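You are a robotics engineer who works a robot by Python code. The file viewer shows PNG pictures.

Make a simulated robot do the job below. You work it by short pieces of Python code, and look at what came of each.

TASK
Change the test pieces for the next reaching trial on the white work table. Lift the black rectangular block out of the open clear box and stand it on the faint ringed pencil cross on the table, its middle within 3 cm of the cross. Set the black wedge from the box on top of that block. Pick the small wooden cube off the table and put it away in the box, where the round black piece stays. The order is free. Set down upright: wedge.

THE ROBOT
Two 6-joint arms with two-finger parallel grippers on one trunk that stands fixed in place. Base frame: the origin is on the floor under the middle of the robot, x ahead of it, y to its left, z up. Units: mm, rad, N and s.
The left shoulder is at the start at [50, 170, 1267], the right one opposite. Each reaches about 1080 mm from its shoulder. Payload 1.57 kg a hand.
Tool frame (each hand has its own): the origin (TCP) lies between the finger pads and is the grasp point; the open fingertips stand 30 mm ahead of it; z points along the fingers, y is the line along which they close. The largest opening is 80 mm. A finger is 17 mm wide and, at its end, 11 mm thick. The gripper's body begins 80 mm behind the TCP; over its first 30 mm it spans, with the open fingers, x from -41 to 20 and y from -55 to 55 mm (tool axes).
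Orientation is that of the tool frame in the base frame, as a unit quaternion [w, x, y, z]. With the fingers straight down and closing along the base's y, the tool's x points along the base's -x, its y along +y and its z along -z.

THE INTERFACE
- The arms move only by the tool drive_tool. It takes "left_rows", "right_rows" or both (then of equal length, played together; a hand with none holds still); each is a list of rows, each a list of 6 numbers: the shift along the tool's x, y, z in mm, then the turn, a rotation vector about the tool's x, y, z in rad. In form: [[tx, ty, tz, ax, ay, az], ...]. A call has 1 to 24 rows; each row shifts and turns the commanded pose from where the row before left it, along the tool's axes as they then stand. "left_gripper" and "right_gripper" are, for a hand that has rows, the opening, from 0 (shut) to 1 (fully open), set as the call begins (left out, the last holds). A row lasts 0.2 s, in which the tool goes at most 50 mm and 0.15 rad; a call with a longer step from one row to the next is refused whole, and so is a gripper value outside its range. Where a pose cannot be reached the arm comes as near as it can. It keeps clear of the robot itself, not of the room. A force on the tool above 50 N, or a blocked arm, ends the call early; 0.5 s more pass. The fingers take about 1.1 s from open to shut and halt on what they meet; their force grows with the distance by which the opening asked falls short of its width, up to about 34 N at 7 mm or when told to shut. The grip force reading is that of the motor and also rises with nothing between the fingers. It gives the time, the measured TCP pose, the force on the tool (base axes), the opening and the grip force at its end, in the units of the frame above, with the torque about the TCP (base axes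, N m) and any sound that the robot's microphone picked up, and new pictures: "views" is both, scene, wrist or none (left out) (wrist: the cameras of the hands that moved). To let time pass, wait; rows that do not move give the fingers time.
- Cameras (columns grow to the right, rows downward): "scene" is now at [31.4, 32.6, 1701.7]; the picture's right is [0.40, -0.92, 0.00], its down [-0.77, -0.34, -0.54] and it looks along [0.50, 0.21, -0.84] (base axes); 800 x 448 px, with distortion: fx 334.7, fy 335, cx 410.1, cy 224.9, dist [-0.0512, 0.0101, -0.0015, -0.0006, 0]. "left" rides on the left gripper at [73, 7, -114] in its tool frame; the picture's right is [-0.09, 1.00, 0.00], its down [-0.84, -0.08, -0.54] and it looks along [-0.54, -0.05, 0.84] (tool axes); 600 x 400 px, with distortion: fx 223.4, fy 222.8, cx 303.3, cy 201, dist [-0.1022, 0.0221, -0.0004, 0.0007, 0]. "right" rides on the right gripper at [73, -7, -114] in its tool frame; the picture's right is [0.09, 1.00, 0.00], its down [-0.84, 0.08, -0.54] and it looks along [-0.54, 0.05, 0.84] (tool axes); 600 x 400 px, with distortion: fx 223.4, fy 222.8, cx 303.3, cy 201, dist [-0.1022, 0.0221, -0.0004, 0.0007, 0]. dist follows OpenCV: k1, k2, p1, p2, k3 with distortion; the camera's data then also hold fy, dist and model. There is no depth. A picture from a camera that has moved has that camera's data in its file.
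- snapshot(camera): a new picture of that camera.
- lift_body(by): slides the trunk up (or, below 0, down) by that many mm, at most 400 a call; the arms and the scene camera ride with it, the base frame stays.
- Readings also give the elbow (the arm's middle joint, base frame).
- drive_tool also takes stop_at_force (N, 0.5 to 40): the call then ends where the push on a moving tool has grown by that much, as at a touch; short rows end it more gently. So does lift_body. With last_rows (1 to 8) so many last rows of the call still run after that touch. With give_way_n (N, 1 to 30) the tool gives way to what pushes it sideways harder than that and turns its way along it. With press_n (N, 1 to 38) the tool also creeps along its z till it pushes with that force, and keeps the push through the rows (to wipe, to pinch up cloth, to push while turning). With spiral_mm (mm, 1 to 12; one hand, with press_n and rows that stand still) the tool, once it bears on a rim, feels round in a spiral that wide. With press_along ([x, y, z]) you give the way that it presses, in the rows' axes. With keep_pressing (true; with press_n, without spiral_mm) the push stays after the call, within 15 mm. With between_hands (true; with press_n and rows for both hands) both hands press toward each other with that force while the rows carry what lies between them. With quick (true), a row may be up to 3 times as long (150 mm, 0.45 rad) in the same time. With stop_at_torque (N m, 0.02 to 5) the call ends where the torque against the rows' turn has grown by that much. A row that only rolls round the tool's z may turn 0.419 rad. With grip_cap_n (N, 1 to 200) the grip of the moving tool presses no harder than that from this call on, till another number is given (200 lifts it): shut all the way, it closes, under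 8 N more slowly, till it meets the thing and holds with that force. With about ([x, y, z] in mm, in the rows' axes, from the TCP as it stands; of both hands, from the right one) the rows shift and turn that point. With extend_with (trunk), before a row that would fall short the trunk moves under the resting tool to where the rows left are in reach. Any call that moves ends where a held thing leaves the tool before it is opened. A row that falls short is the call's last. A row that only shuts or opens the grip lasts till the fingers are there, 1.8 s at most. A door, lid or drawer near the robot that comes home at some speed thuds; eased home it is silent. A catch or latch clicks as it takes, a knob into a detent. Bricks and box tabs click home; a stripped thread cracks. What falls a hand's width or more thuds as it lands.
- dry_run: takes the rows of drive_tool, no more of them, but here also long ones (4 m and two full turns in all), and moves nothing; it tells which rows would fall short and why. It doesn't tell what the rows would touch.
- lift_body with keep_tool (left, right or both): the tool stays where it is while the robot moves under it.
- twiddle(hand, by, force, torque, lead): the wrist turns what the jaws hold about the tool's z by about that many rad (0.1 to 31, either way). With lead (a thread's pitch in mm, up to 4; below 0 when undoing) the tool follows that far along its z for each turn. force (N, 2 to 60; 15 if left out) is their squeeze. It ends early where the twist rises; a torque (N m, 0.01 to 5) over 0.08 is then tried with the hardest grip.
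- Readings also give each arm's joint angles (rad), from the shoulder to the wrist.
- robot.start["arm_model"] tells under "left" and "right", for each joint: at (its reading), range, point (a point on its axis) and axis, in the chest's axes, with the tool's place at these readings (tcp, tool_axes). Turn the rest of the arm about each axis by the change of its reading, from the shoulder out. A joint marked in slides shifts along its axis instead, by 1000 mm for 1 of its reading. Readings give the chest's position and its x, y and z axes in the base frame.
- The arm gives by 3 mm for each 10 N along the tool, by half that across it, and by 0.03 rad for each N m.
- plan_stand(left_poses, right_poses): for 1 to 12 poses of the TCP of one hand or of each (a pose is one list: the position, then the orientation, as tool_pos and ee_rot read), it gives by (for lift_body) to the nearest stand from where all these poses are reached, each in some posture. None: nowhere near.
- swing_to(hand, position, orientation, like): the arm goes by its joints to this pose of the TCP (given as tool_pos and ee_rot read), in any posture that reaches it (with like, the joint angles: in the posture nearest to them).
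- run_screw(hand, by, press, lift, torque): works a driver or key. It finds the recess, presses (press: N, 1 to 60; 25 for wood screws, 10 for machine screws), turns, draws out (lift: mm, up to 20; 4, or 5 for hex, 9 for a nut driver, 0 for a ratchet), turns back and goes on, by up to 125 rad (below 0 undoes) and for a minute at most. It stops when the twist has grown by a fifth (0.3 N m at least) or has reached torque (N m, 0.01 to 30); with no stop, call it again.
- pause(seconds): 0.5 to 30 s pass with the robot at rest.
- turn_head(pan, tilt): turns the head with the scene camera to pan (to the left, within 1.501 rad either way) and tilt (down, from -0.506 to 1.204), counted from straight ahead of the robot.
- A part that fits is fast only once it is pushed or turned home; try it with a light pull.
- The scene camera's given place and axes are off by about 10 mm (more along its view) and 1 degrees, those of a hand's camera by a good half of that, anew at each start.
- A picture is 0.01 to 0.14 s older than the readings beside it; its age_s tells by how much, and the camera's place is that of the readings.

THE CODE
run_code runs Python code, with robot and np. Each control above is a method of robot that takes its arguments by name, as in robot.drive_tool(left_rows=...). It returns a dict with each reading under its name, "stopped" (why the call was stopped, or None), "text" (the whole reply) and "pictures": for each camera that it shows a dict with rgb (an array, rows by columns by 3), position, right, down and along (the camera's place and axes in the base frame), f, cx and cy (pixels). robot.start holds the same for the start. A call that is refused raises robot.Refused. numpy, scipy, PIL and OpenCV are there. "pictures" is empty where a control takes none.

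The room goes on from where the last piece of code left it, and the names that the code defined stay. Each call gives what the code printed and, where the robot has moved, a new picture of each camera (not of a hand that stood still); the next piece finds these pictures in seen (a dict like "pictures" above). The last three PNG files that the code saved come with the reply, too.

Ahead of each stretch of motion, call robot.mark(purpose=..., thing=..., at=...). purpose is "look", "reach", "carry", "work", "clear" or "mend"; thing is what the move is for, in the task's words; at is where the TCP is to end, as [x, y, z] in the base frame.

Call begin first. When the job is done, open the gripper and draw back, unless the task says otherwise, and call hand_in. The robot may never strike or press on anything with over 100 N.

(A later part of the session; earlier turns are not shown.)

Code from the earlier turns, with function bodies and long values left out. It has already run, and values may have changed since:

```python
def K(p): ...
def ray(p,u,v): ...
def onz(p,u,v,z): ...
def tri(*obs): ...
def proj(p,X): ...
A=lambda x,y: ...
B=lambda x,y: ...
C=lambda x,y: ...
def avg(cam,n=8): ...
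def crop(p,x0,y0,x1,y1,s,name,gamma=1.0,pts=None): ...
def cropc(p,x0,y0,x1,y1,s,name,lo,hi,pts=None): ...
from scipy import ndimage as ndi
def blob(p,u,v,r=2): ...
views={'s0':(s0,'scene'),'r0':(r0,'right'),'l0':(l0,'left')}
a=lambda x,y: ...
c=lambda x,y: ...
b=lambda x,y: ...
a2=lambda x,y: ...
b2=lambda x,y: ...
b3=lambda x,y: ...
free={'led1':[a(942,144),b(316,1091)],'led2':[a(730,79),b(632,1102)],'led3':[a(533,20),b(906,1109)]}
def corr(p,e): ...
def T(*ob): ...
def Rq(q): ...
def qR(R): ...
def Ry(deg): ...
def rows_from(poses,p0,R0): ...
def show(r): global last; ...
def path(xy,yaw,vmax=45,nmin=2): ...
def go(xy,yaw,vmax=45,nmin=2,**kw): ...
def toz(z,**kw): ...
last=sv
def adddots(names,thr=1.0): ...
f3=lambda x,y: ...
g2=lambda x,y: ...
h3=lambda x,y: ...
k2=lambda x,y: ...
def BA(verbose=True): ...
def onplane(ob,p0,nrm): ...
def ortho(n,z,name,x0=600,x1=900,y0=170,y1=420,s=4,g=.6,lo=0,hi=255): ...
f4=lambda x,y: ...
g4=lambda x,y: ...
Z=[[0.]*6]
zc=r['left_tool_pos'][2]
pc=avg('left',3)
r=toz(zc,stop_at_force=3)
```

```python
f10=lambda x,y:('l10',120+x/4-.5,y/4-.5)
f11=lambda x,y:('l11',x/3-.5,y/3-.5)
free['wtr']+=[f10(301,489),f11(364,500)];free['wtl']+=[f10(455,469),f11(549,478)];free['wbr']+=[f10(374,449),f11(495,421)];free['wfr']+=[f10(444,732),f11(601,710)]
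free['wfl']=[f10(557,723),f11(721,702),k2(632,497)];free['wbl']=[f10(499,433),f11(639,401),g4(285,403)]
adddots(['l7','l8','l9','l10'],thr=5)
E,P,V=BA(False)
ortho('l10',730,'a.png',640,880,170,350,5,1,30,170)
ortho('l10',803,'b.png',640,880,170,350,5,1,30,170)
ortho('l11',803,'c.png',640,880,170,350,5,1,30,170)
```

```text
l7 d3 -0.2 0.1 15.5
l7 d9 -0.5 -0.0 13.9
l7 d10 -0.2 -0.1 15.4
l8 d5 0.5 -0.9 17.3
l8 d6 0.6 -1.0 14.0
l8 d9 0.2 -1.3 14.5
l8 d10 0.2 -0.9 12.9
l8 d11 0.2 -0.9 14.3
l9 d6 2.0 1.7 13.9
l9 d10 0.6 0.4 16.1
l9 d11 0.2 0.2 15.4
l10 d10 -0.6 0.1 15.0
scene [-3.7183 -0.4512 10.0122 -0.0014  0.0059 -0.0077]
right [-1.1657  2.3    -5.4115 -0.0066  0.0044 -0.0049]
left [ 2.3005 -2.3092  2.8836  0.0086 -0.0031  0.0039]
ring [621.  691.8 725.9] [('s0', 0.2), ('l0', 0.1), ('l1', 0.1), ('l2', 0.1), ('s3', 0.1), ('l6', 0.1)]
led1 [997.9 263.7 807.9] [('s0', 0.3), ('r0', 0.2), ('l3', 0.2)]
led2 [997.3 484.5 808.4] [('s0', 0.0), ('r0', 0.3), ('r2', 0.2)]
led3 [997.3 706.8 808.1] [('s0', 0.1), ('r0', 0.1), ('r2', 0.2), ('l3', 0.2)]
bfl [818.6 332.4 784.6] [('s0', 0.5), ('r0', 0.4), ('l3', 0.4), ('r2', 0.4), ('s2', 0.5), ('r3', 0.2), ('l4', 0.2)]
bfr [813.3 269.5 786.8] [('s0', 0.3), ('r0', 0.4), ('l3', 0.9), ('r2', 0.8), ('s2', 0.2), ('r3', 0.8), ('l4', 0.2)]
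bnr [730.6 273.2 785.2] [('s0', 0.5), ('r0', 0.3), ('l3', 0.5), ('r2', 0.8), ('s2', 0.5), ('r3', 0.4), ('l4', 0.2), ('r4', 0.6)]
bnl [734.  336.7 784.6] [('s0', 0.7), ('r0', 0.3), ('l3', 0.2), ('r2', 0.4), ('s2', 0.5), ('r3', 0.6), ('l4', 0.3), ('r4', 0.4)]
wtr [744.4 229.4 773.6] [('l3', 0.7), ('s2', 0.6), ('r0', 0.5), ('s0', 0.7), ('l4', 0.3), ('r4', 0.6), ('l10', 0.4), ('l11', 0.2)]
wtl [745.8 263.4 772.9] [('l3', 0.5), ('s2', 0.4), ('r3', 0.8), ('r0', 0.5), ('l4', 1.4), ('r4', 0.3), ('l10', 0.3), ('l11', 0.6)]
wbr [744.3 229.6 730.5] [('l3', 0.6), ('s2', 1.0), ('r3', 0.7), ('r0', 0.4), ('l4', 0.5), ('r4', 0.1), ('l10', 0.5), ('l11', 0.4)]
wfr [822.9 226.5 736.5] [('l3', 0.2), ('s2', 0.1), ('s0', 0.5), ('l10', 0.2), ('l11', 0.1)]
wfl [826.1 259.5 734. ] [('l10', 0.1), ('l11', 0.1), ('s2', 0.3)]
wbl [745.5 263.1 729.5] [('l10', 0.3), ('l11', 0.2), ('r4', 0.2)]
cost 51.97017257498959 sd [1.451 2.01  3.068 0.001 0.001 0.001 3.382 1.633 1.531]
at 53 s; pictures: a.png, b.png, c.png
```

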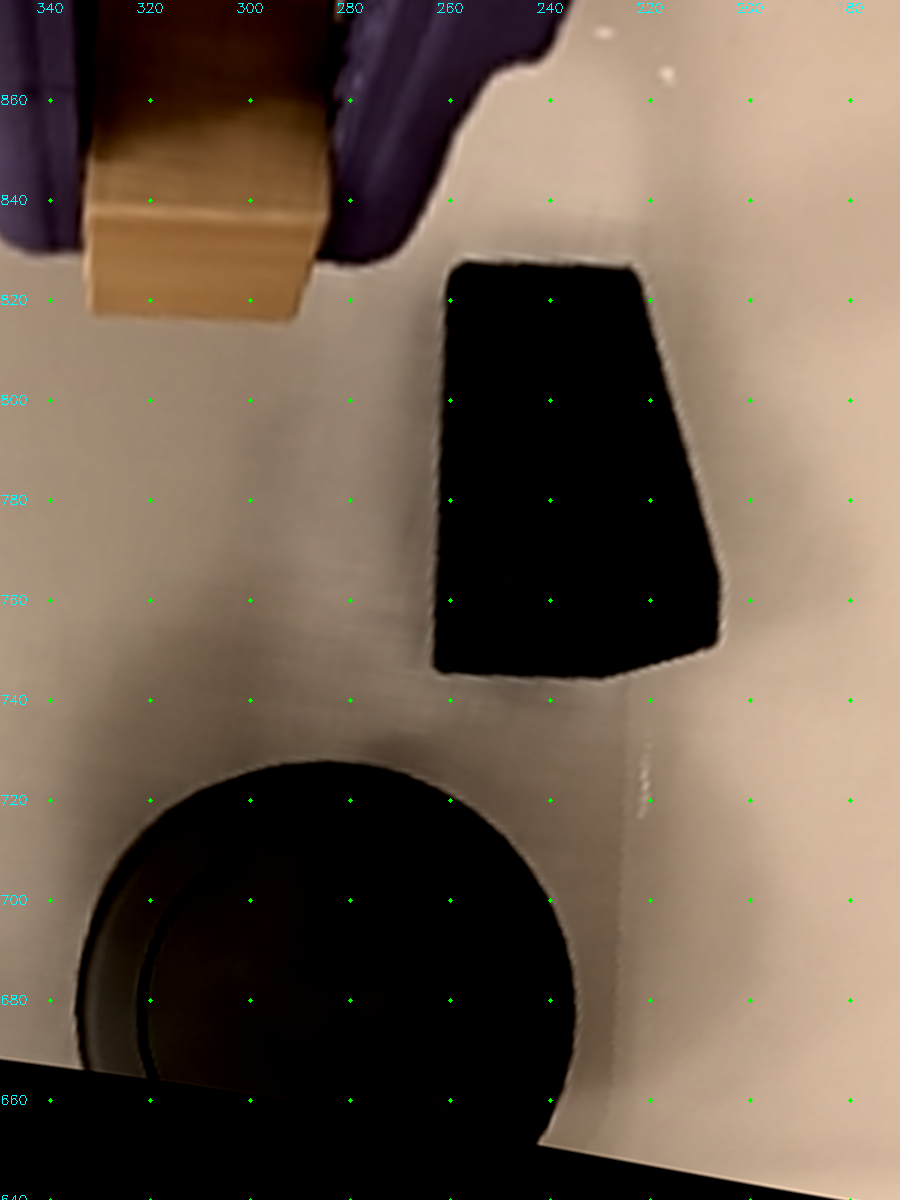

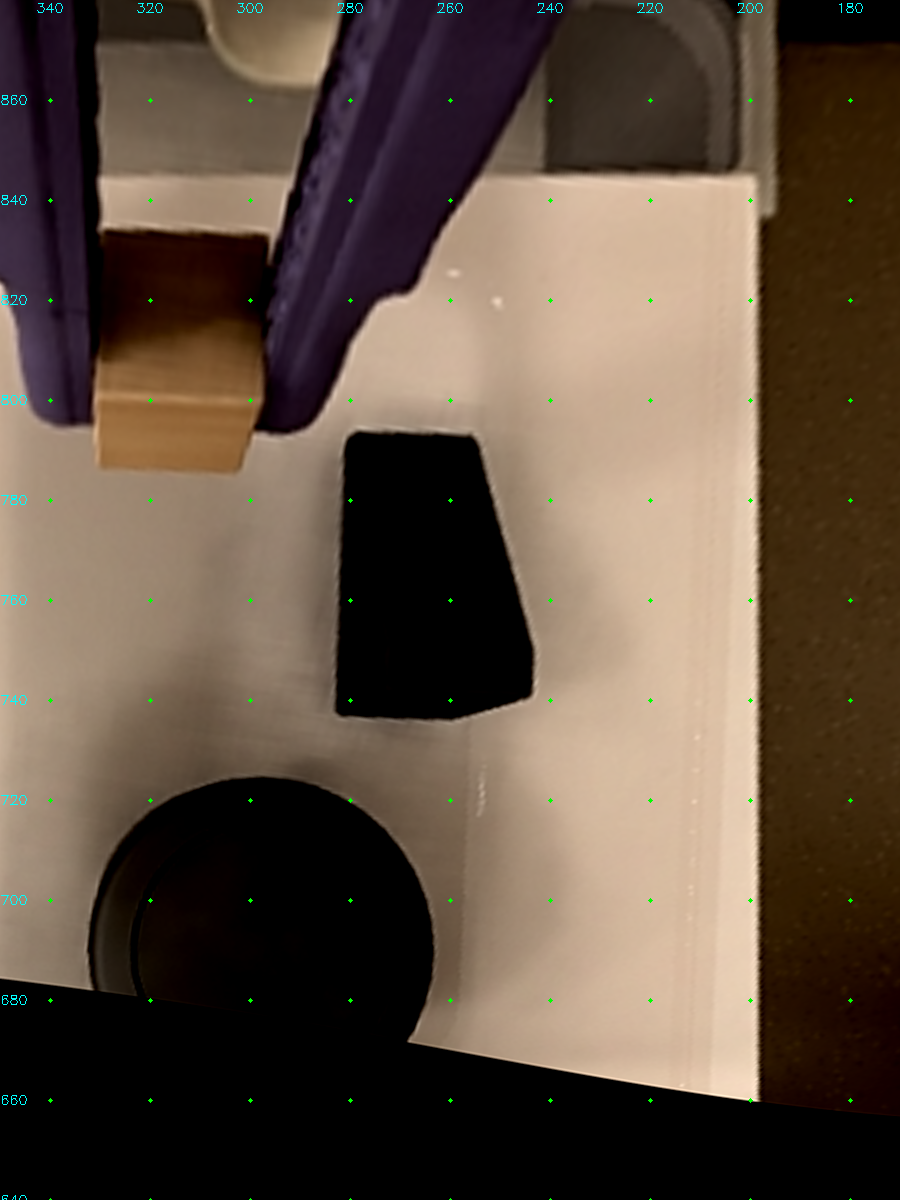

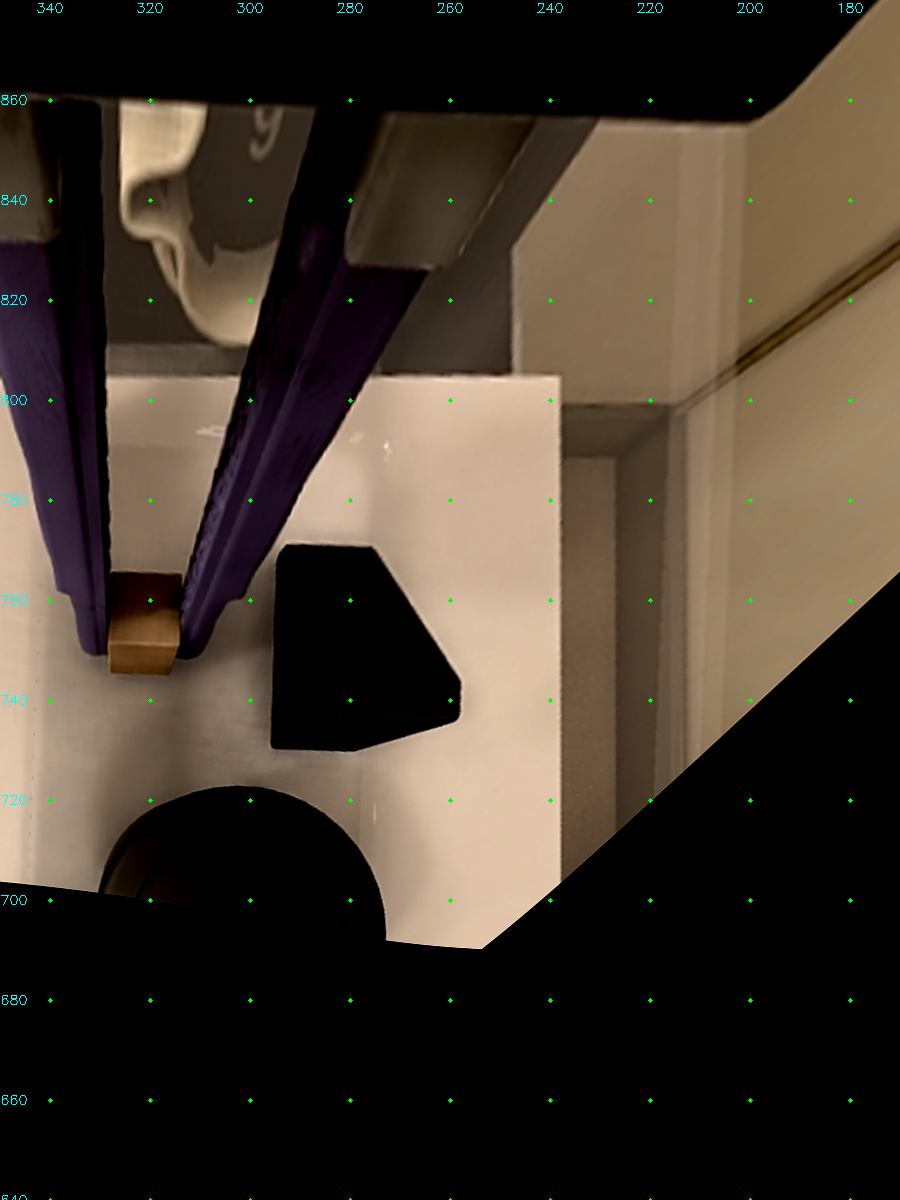

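```python
robot.mark(purpose='clear',thing='small wooden cube',at=[788,316,808])
r=robot.drive_tool(left_rows=Z,left_gripper=0.53);show(r)
toz(808)
robot.mark(purpose='reach',thing='black wedge',at=[765,248,774])
go([765,247.8],-2.2,vmax=20)
views['l12']=(avg('left'),'left');V['l12']=corr(views['l12'][0],E['left'])
crop(V['l12'],220,100,400,260,6,'a.png',.6,pts=[P[k] for k in ['wtr','wtl','wfr','wfl']])
ortho('l12',773.5,'b.png',720,820,190,300,9,.6)
ortho('l12',last['left_tool_pos'][2]-24,'c.png',720,820,190,300,9,.6)
```

```text
{'stopped': None, 'left_tool_pos': [788.7, 316.2, 759.4], 'left_ee_rot': [-0.002, 0.02, 1.0, 0.001], 'left_ft_force': [1.0, 1.0, 0.5], 'left_ft_torque': [0.01, 0.01, 0.01], 'left_grip_width': 42.7, 'left_grip_force': 0.1}
{'stopped': None, 'left_tool_pos': [789.5, 315.6, 808.9], 'left_ee_rot': [-0.002, 0.02, 1.0, 0.001], 'left_ft_force': [-0.5, 0.3, 0.4], 'left_ft_torque': [0.03, 0.0, -0.01], 'left_grip_width': 42.7, 'left_grip_force': 0.0}
{'stopped': None, 'left_tool_pos': [764.6, 245.9, 809.7], 'left_ee_rot': [-0.002, 0.02, 1.0, 0.001], 'left_ft_force': [-0.5, -0.4, -0.2], 'left_ft_torque': [0.0, 0.01, 0.0], 'left_grip_width': 42.7, 'left_grip_force': 0.0}
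at 57 s; pictures: scene, right, left, a.png, b.png, c.png
```

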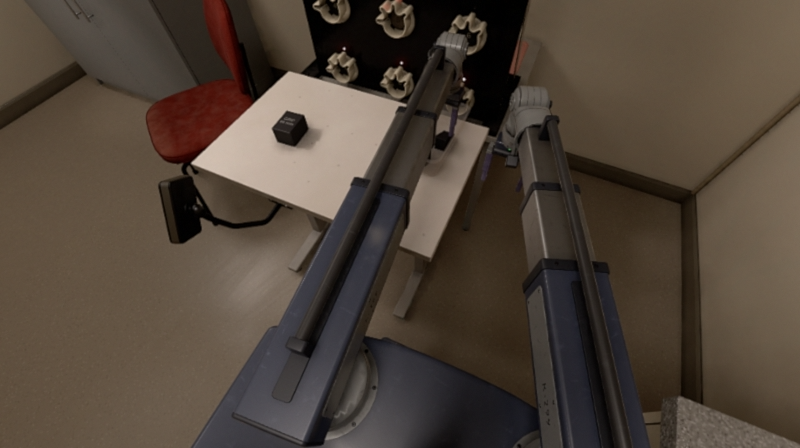

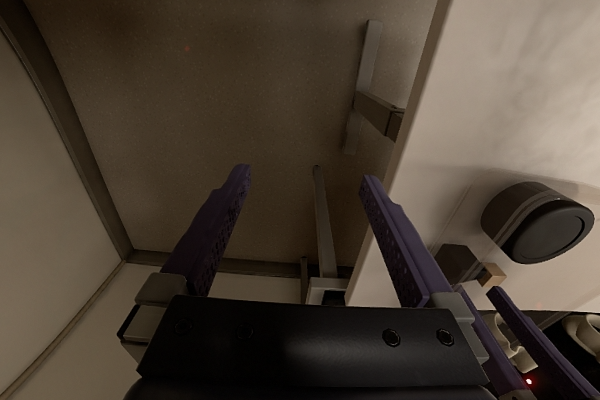

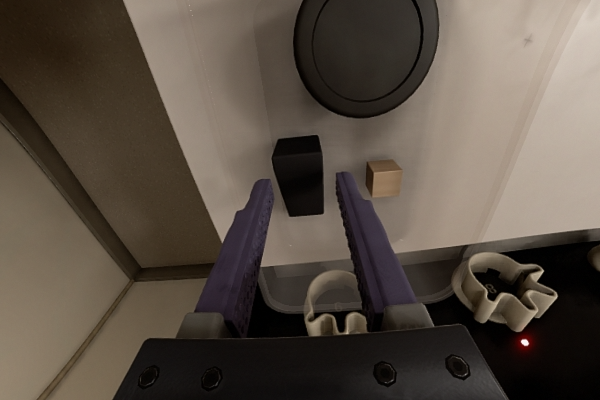

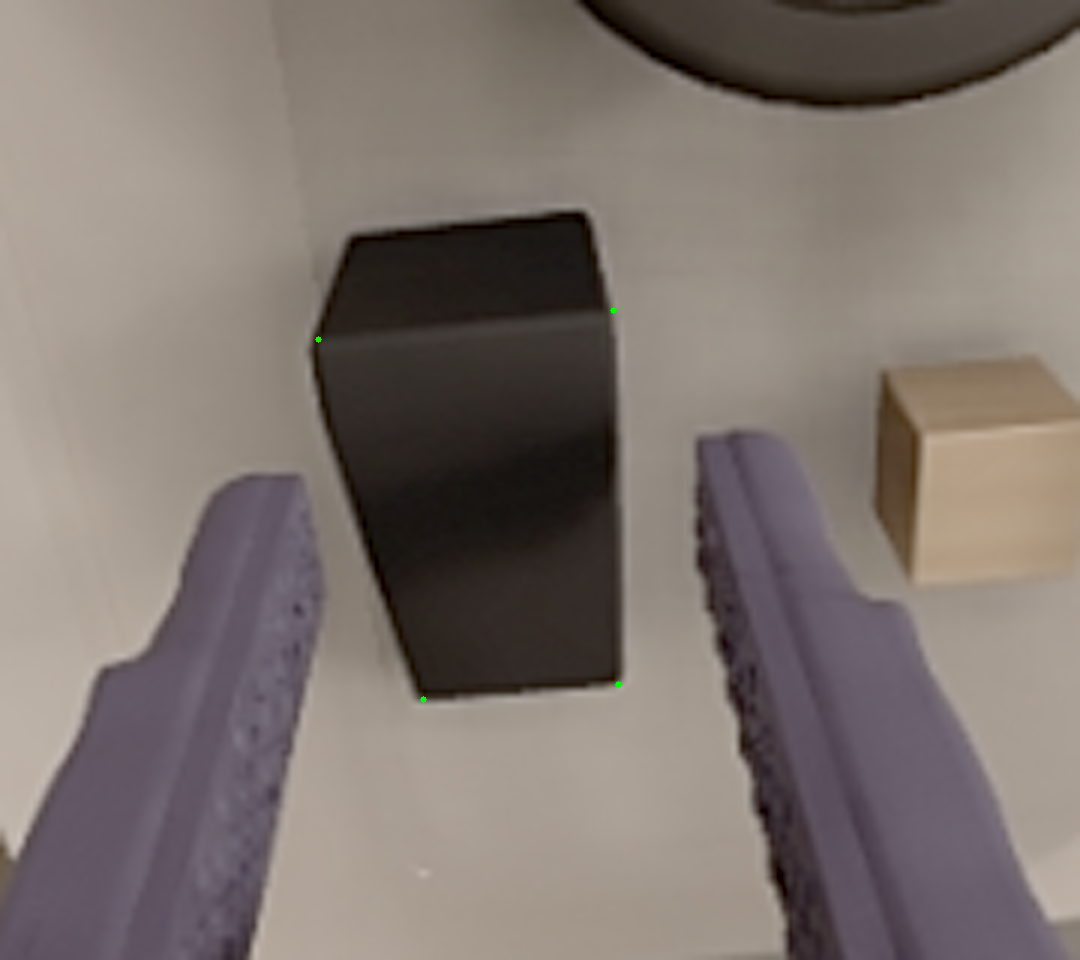

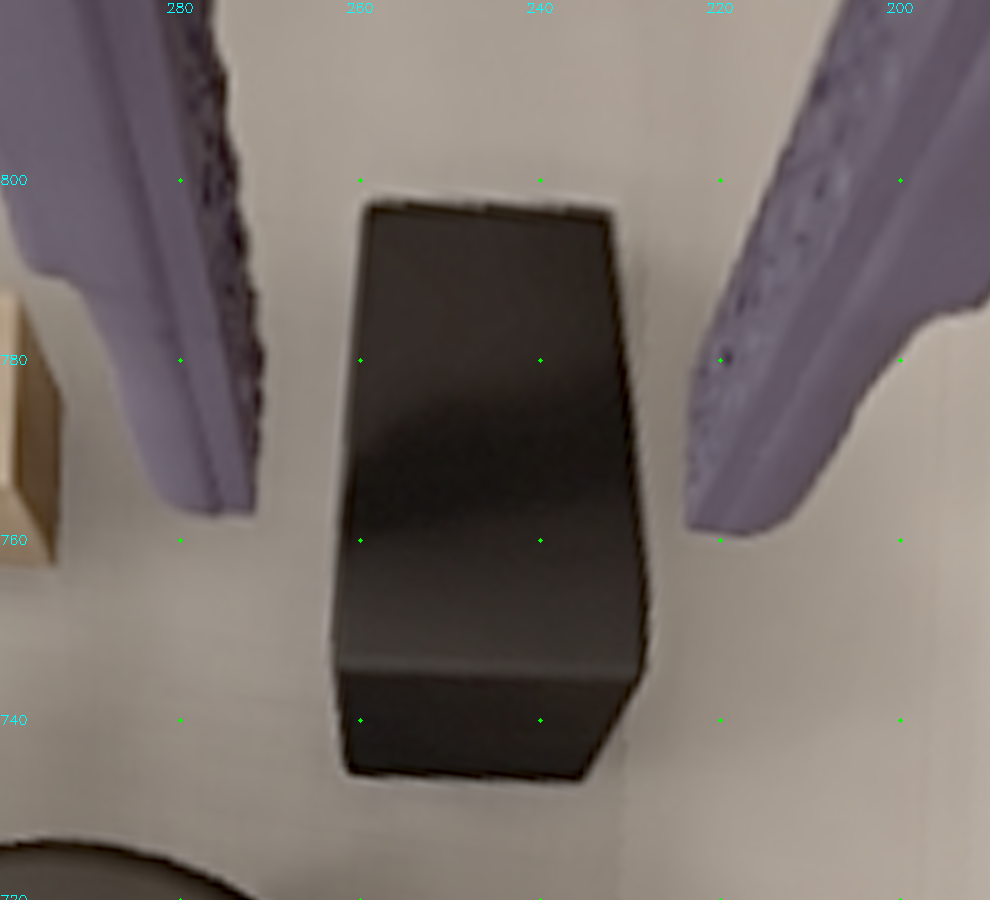

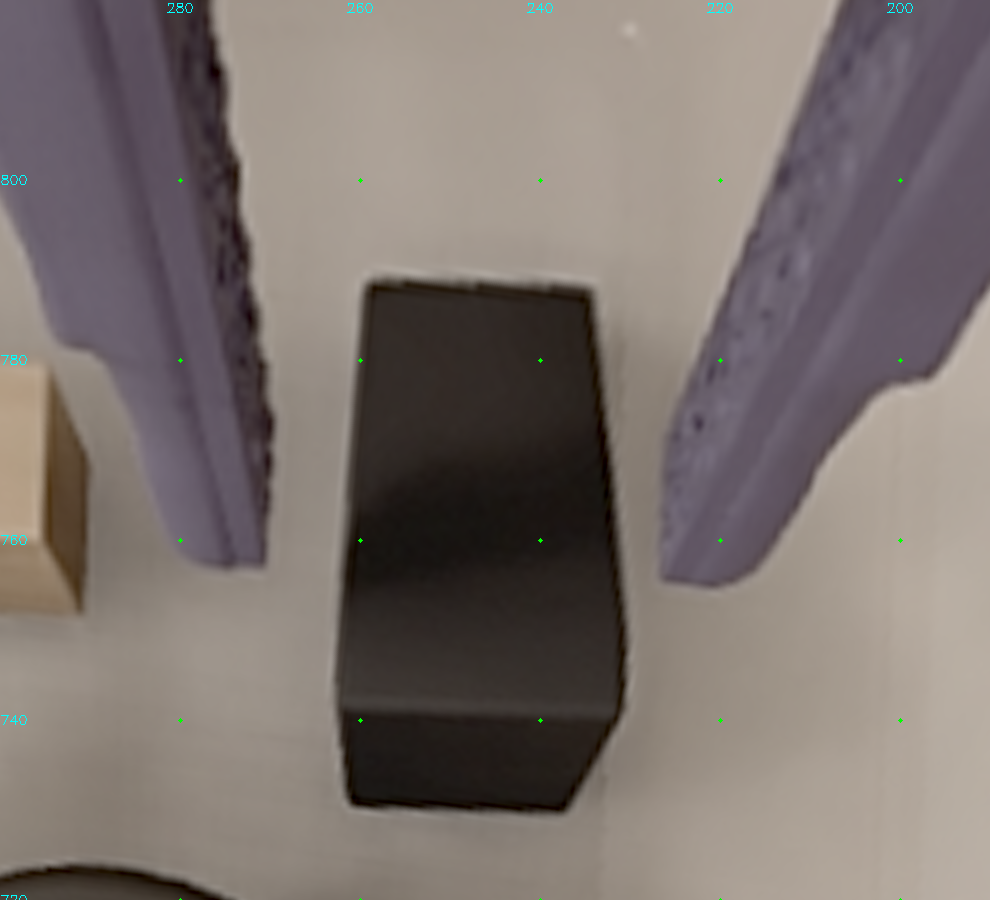

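```python
r=toz(772,stop_at_force=3)
views['l13']=(avg('left',4),'left');V['l13']=corr(views['l13'][0],E['left'])
crop(V['l13'],200,110,420,280,5,'a.png',.6,pts=[P[k] for k in ['wtr','wtl','wfr','wfl']])
```

```text
{'stopped': 'the force on the tool changed by as much as was asked; the commanded pose is now the measured one', 'left_tool_pos': [764.8, 246.6, 799.1], 'left_ee_rot': [-0.001, 0.02, 1.0, -0.001], 'left_ft_force': [0.7, 0.4, 0.0], 'left_ft_torque': [0.01, -0.01, 0.02], 'left_grip_width': 42.7, 'left_grip_force': 0.0}
at 59 s; pictures: scene, right, left, a.png
```

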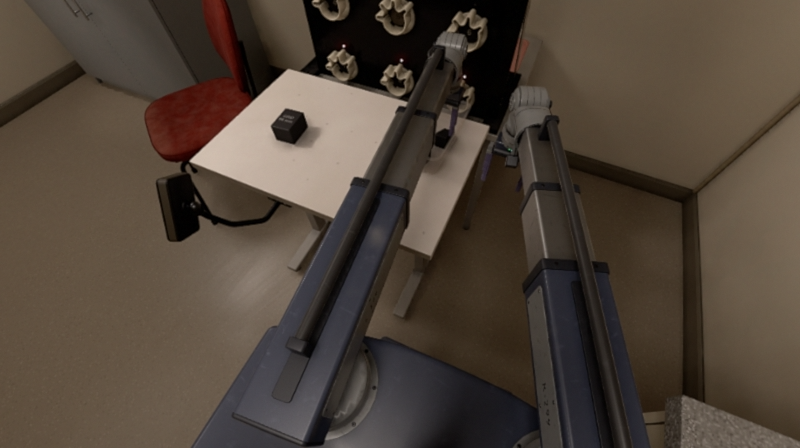

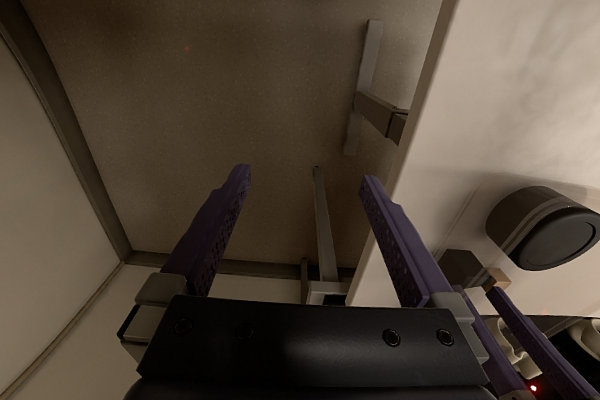

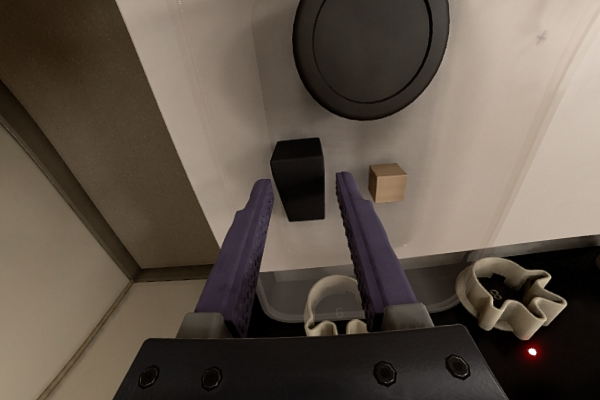

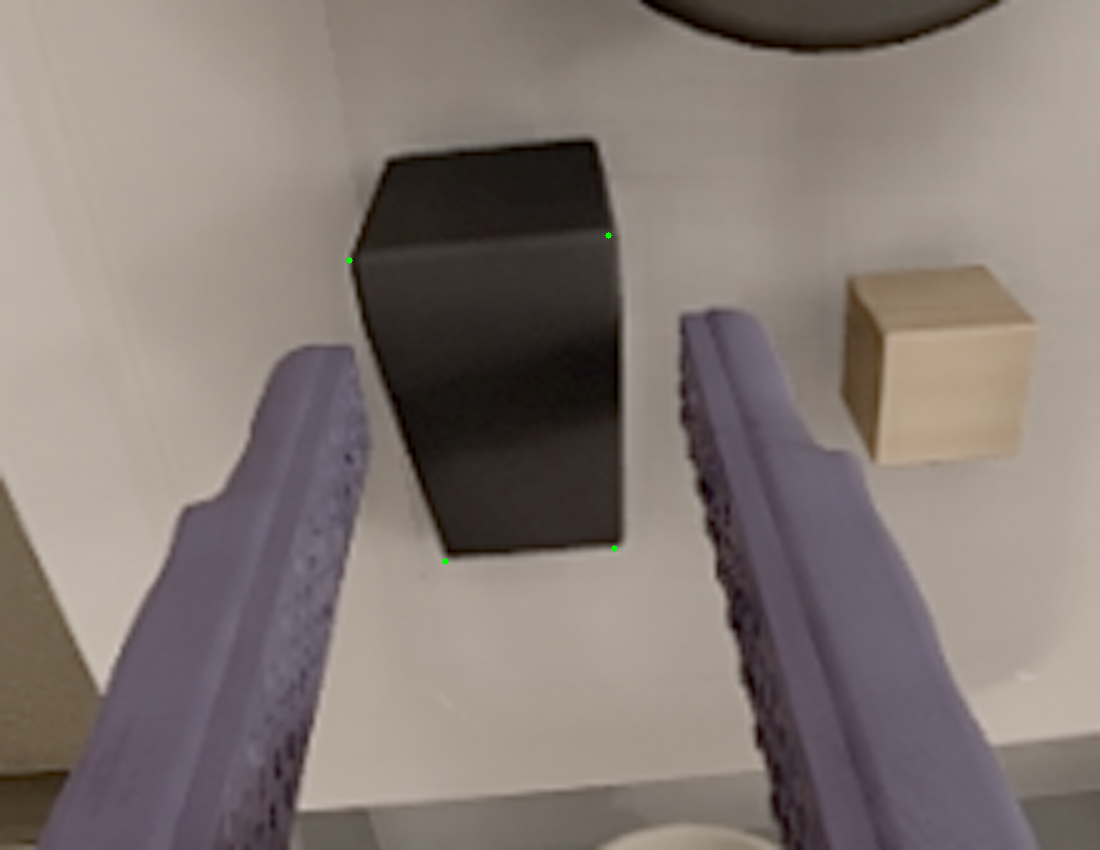

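```python
print(last['text'])
views['l13']=(avg('left',10),'left');V['l13']=corr(views['l13'][0],E['left'])
views['r13']=(avg('right'),'right');V['r13']=corr(views['r13'][0],E['right'])
views['s13']=(avg('scene'),'scene');V['s13']=corr(views['s13'][0],E['scene'])
def edge_y(n,x,z,y0,y1):
    ys=np.arange(y0,y1,.1);g=V[n]['rgb'].mean(2);pr=0
    for dx in(-2,-1,0,1,2):
        uv=proj(V[n],np.c_[np.full_like(ys,x+dx),ys,np.full_like(ys,z)]);pr=pr+ndi.map_coordinates(g,[uv[:,1],uv[:,0]],order=3)
    return round(ys[np.abs(np.gradient(pr)).argmax()],1)
for n in['l10','l12','l13']:
    u,v=proj(V[n],P['d5'])[0];u,v,s=blob(V[n],u,v,4)
    print(n,'d5',(onz(V[n],u,v,P['d5'][2])-P['d5']).round(1),'wedge',edge_y(n,751,773,224,233),edge_y(n,751,773,258,268),'round',edge_y(n,688,781,245,262),edge_y(n,688,781,324,340))
ortho('l13',802,'a.png',680,880,170,290,6,1,40,150)
crop(V['r13'],420,220,580,400,6,'b.png',.5)
crop(V['s13'],415,80,485,170,11,'c.png',.6)
```

```text
clock: 59.1
left_tool_pos: [764.8, 246.6, 799.1]
left_ee_rot: [-0.001, 0.02, 1.0, -0.001]
left_ft_force: [0.7, 0.4, 0.0]
left_ft_torque: [0.01, -0.01, 0.02]
left_grip_width: 42.7
left_grip_force: 0.0
left_joint angles: [0.106, 0.0, 0.162, 0.155, 0.0, -1.574, -0.145]
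left_elbow: [665.6, 236.3, 1020.0]
right_tool_pos: [641.6, 41.1, 799.6]
right_ee_rot: [0.0, 0.0, 1.0, -0.001]
right_ft_force: [-1.2, 0.3, -0.2]
right_ft_torque: [0.03, 0.0, -0.01]
right_grip_width: 79.8
right_grip_force: 0.0
right_joint angles: [-0.34, 0.0, 0.113, 0.113, 0.0, -1.571, 0.34]
right_elbow: [546.2, 5.6, 1019.4]
trunk travel left (down, up): [-525.0, 445.0]
chest position: [1.0, 0.6, 1019.2]
chest axes: [[1.0, 0.0, -0.0005], [0.0, 1.0, -0.0003], [0.0005, 0.0003, 1.0]]
head pan, tilt: [0.41, 1.0]
stopped: the force on the tool changed by as much as was asked; the commanded pose is now the measured one
l10 d5 [ 0.2 -0.   0. ] wedge 228.1 261.9 round 254.9 333.1
l12 d5 [ 0.9 -1.1  0. ] wedge 227.7 263.3 round 253.5 331.1
l13 d5 [-0.   0.3  0. ] wedge 229.0 264.5 round 254.6 332.1
at 59 s; pictures: a.png, b.png, c.png
```

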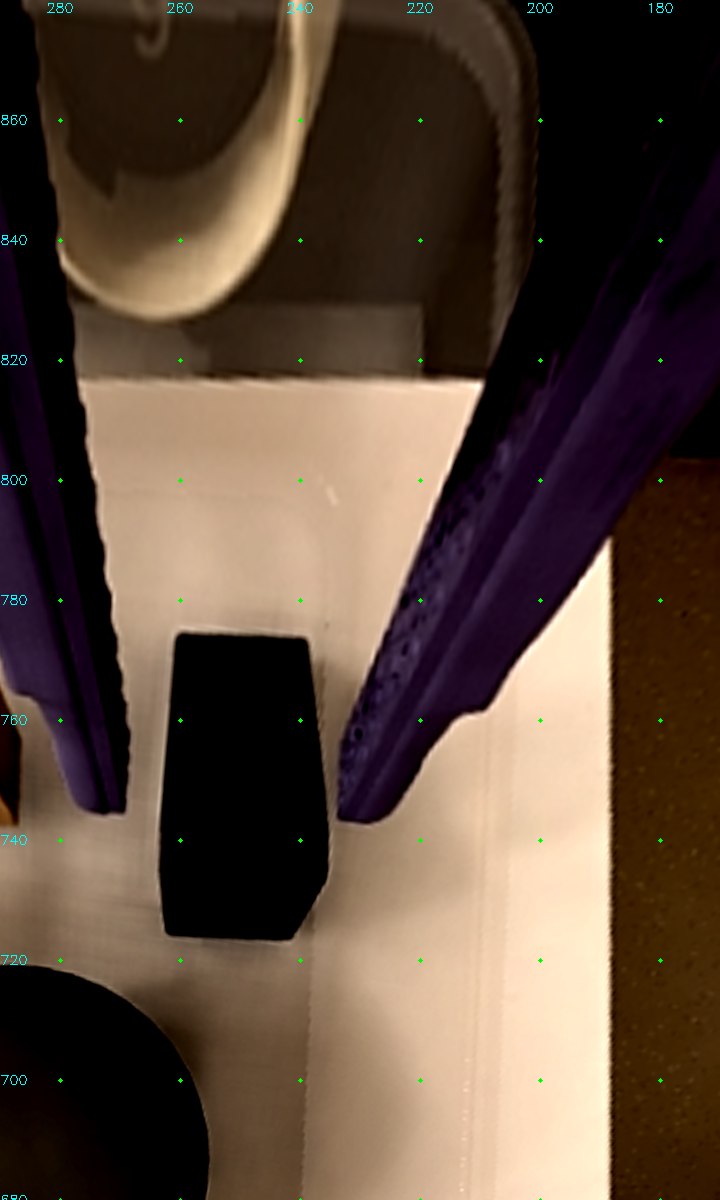

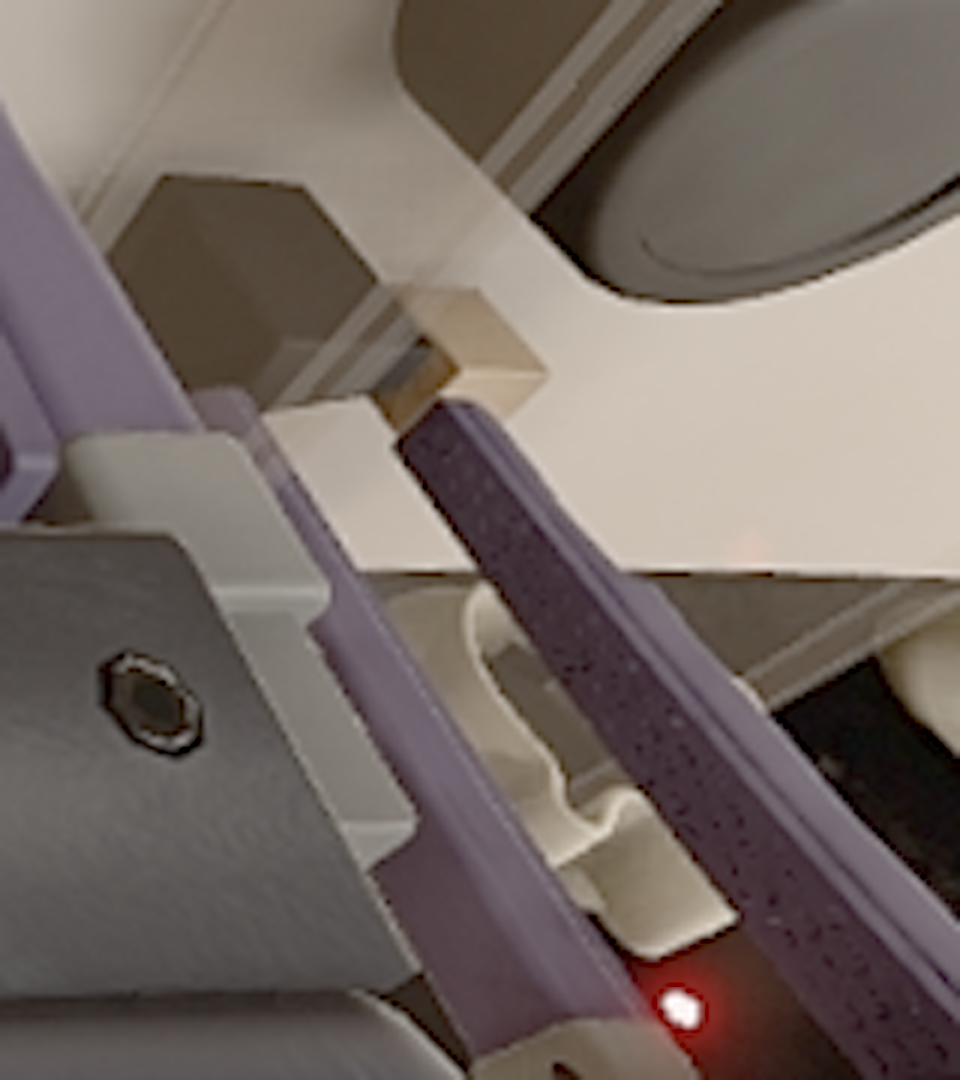

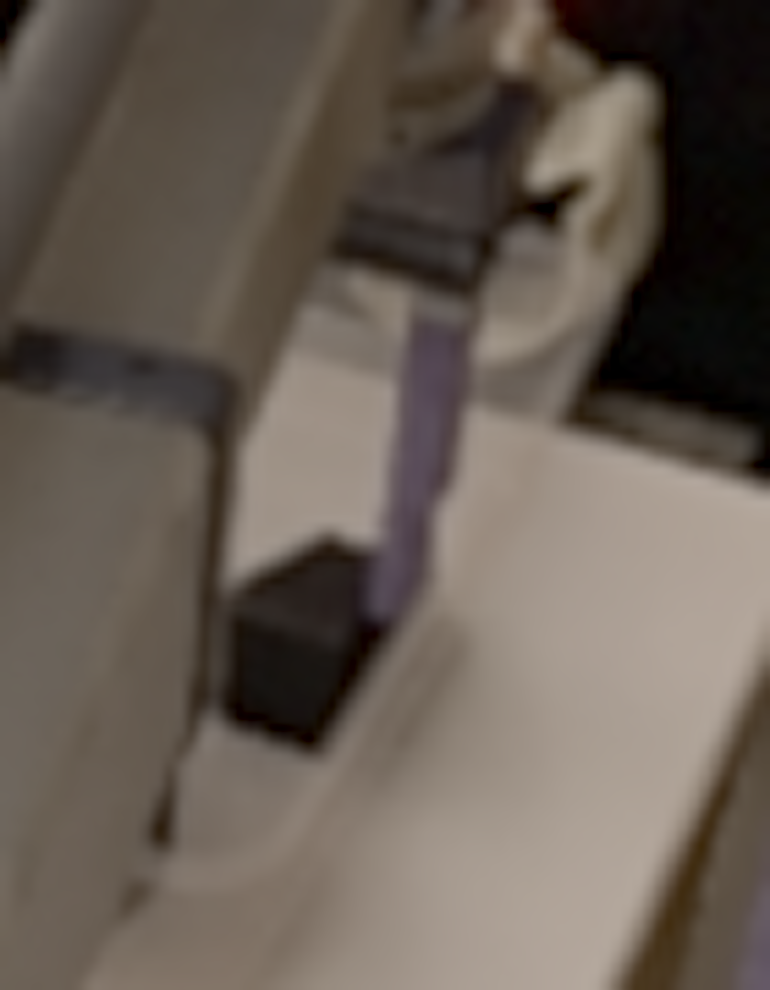

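```python
robot.mark(purpose='reach',thing='black wedge',at=[765,245,774])
r=robot.drive_tool(left_rows=[[0,-1.5,0,0,0,0]]);show(r)
r=toz(773,stop_at_force=4)
views['l14']=(avg('left',6),'left');V['l14']=corr(views['l14'][0],E['left'])
crop(V['l14'],200,110,420,280,5,'a.png',.6,pts=[P[k] for k in ['wtr','wtl','wfr','wfl']])
n='l14';print('wedge',edge_y(n,751,773,220,233),edge_y(n,751,773,255,268),'round',edge_y(n,688,781,245,262),edge_y(n,688,781,324,340))
```

```text
{'stopped': None, 'left_tool_pos': [765.7, 246.3, 799.4], 'left_ee_rot': [-0.002, 0.019, 1.0, 0.002], 'left_ft_force': [0.0, -0.2, 1.4], 'left_ft_torque': [-0.02, -0.02, -0.01], 'left_grip_width': 42.7, 'left_grip_force': 0.1}
{'stopped': None, 'left_tool_pos': [764.3, 246.7, 772.0], 'left_ee_rot': [-0.002, 0.019, 1.0, 0.001], 'left_ft_force': [-0.3, 0.9, 0.8], 'left_ft_torque': [0.0, 0.01, -0.02], 'left_grip_width': 42.6, 'left_grip_force': 0.0}
wedge 227.5 267.6 round 253.2 330.3
at 62 s; pictures: scene, right, left, a.png
```

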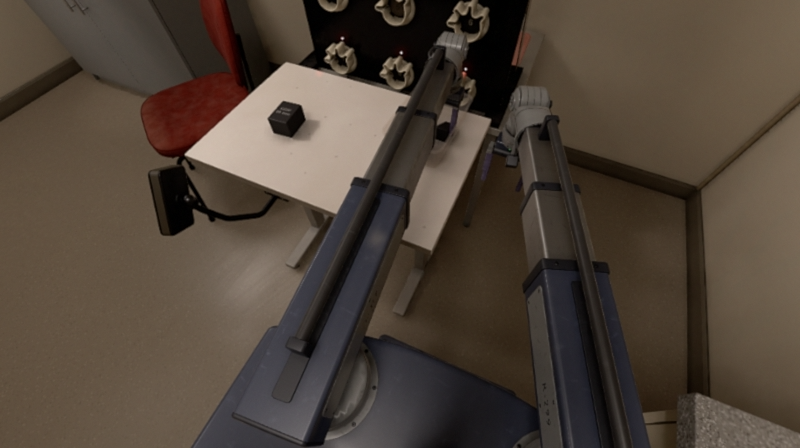

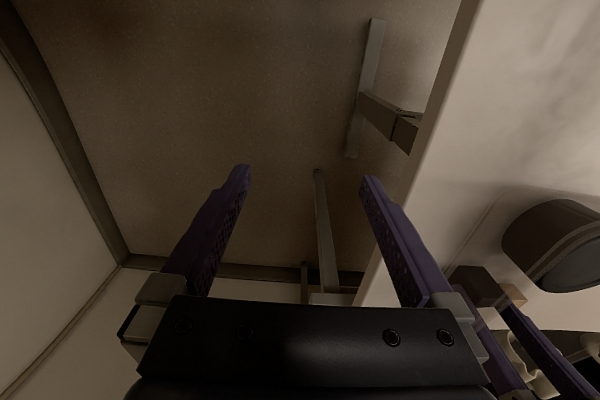

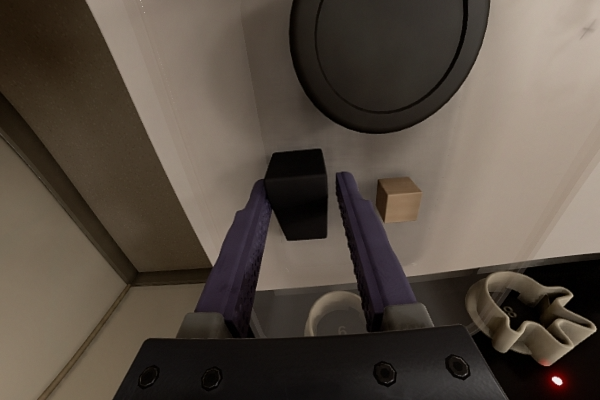

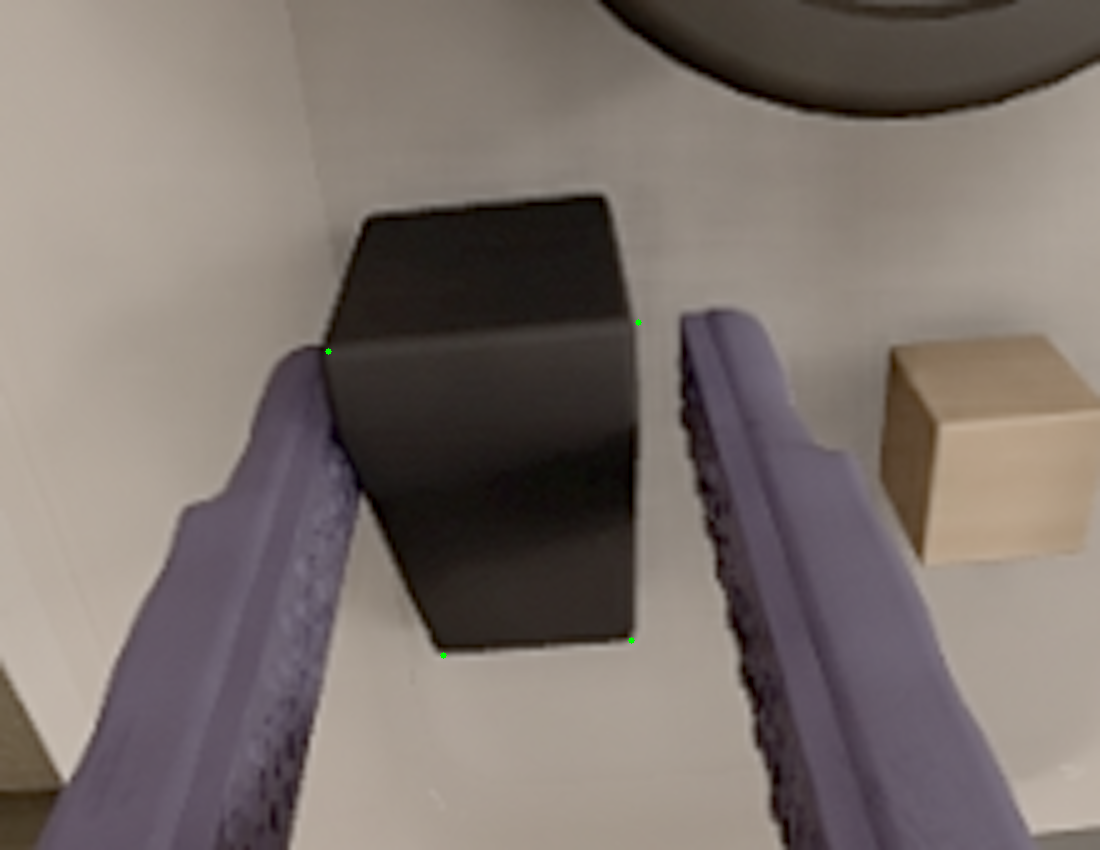

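```python
r=robot.drive_tool(left_rows=Z,left_gripper=0);show(r);zw=r['left_tool_pos'][2]
assert 30<r['left_grip_width']<38
robot.mark(purpose='carry',thing='black wedge',at=[765,246,865])
r=toz(865)
views['l15']=(avg('left',4),'left');V['l15']=corr(views['l15'][0],E['left'])
crop(V['l15'],200,110,420,280,5,'a.png',.6)
```

```text
{'stopped': None, 'left_tool_pos': [764.4, 245.2, 771.9], 'left_ee_rot': [-0.003, 0.02, 1.0, 0.001], 'left_ft_force': [-0.4, 0.2, 0.5], 'left_ft_torque': [-0.01, -0.02, 0.0], 'left_grip_width': 35.0, 'left_grip_force': 33.9}
{'stopped': None, 'left_tool_pos': [765.6, 245.9, 864.8], 'left_ee_rot': [-0.003, 0.02, 1.0, 0.001], 'left_ft_force': [-0.4, -0.1, -0.1], 'left_ft_torque': [0.04, 0.01, -0.03], 'left_grip_width': 35.0, 'left_grip_force': 33.8}
at 64 s; pictures: scene, right, left, a.png
```

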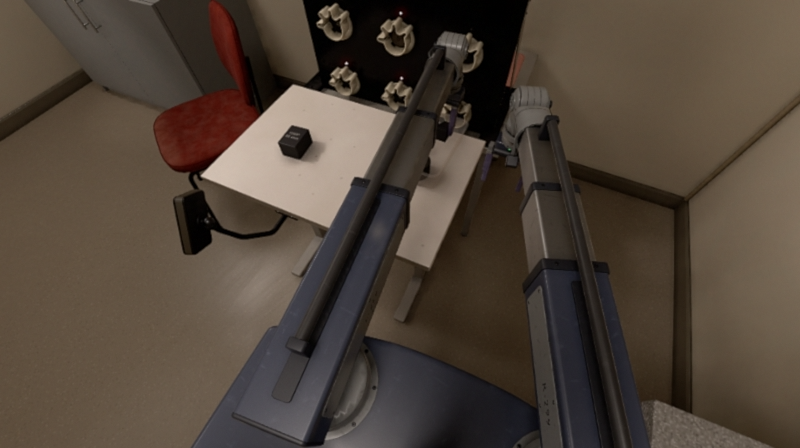

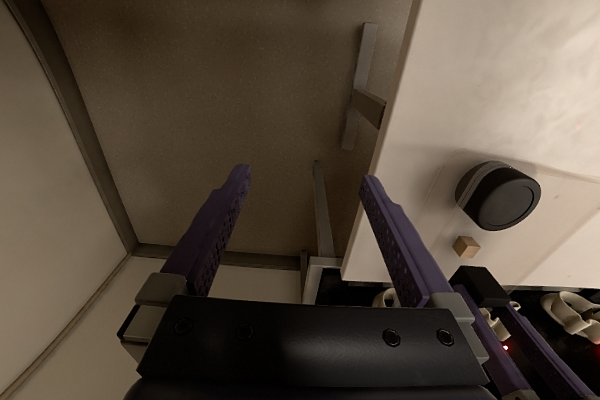

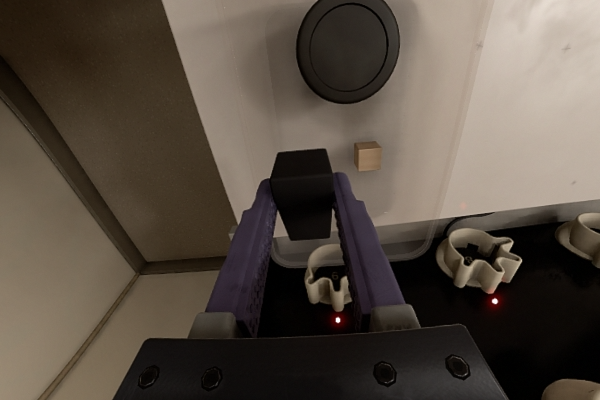

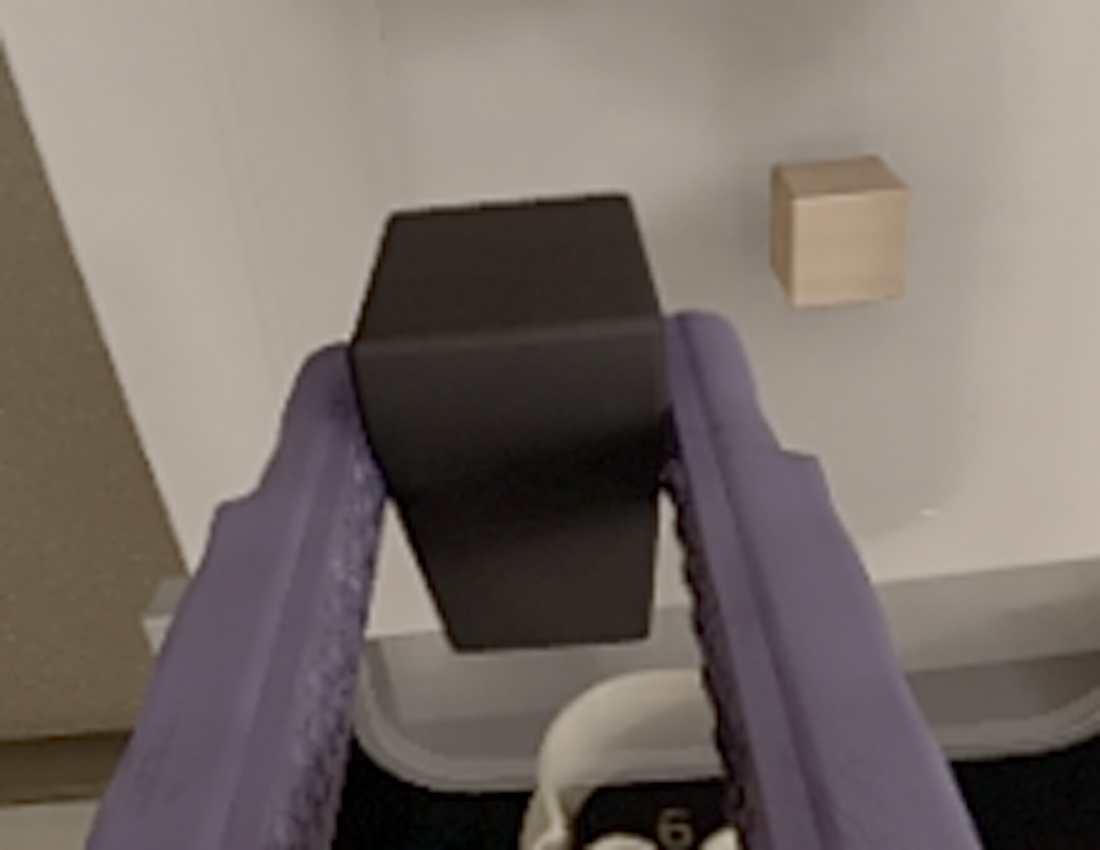

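```python
robot.mark(purpose='carry',thing='black wedge',at=[600.5,685,827])
r=go([600.5,685],4.2,vmax=26)
assert r['stopped'] is None and np.hypot(r['left_tool_pos'][0]-600.5,r['left_tool_pos'][1]-685)<7, r['text']
r=toz(824,stop_at_force=3)
pc=avg('left',3);crop(pc,200,90,420,280,5,'a.png',.5)
```

```text
{'stopped': None, 'left_tool_pos': [600.0, 684.8, 865.5], 'left_ee_rot': [0.001, -0.038, 0.999, -0.001], 'left_ft_force': [0.4, -0.2, -1.0], 'left_ft_torque': [0.0, -0.02, 0.01], 'left_grip_width': 35.0, 'left_grip_force': 34.3}
{'stopped': 'the force on the tool changed by as much as was asked; the commanded pose is now the measured one', 'left_tool_pos': [599.9, 684.2, 826.9], 'left_ee_rot': [0.001, -0.037, 0.999, 0.0], 'left_ft_force': [0.6, -0.6, 0.0], 'left_ft_torque': [0.02, 0.03, 0.05], 'left_grip_width': 35.0, 'left_grip_force': 34.0}
at 72 s; pictures: scene, right, left, a.png
```

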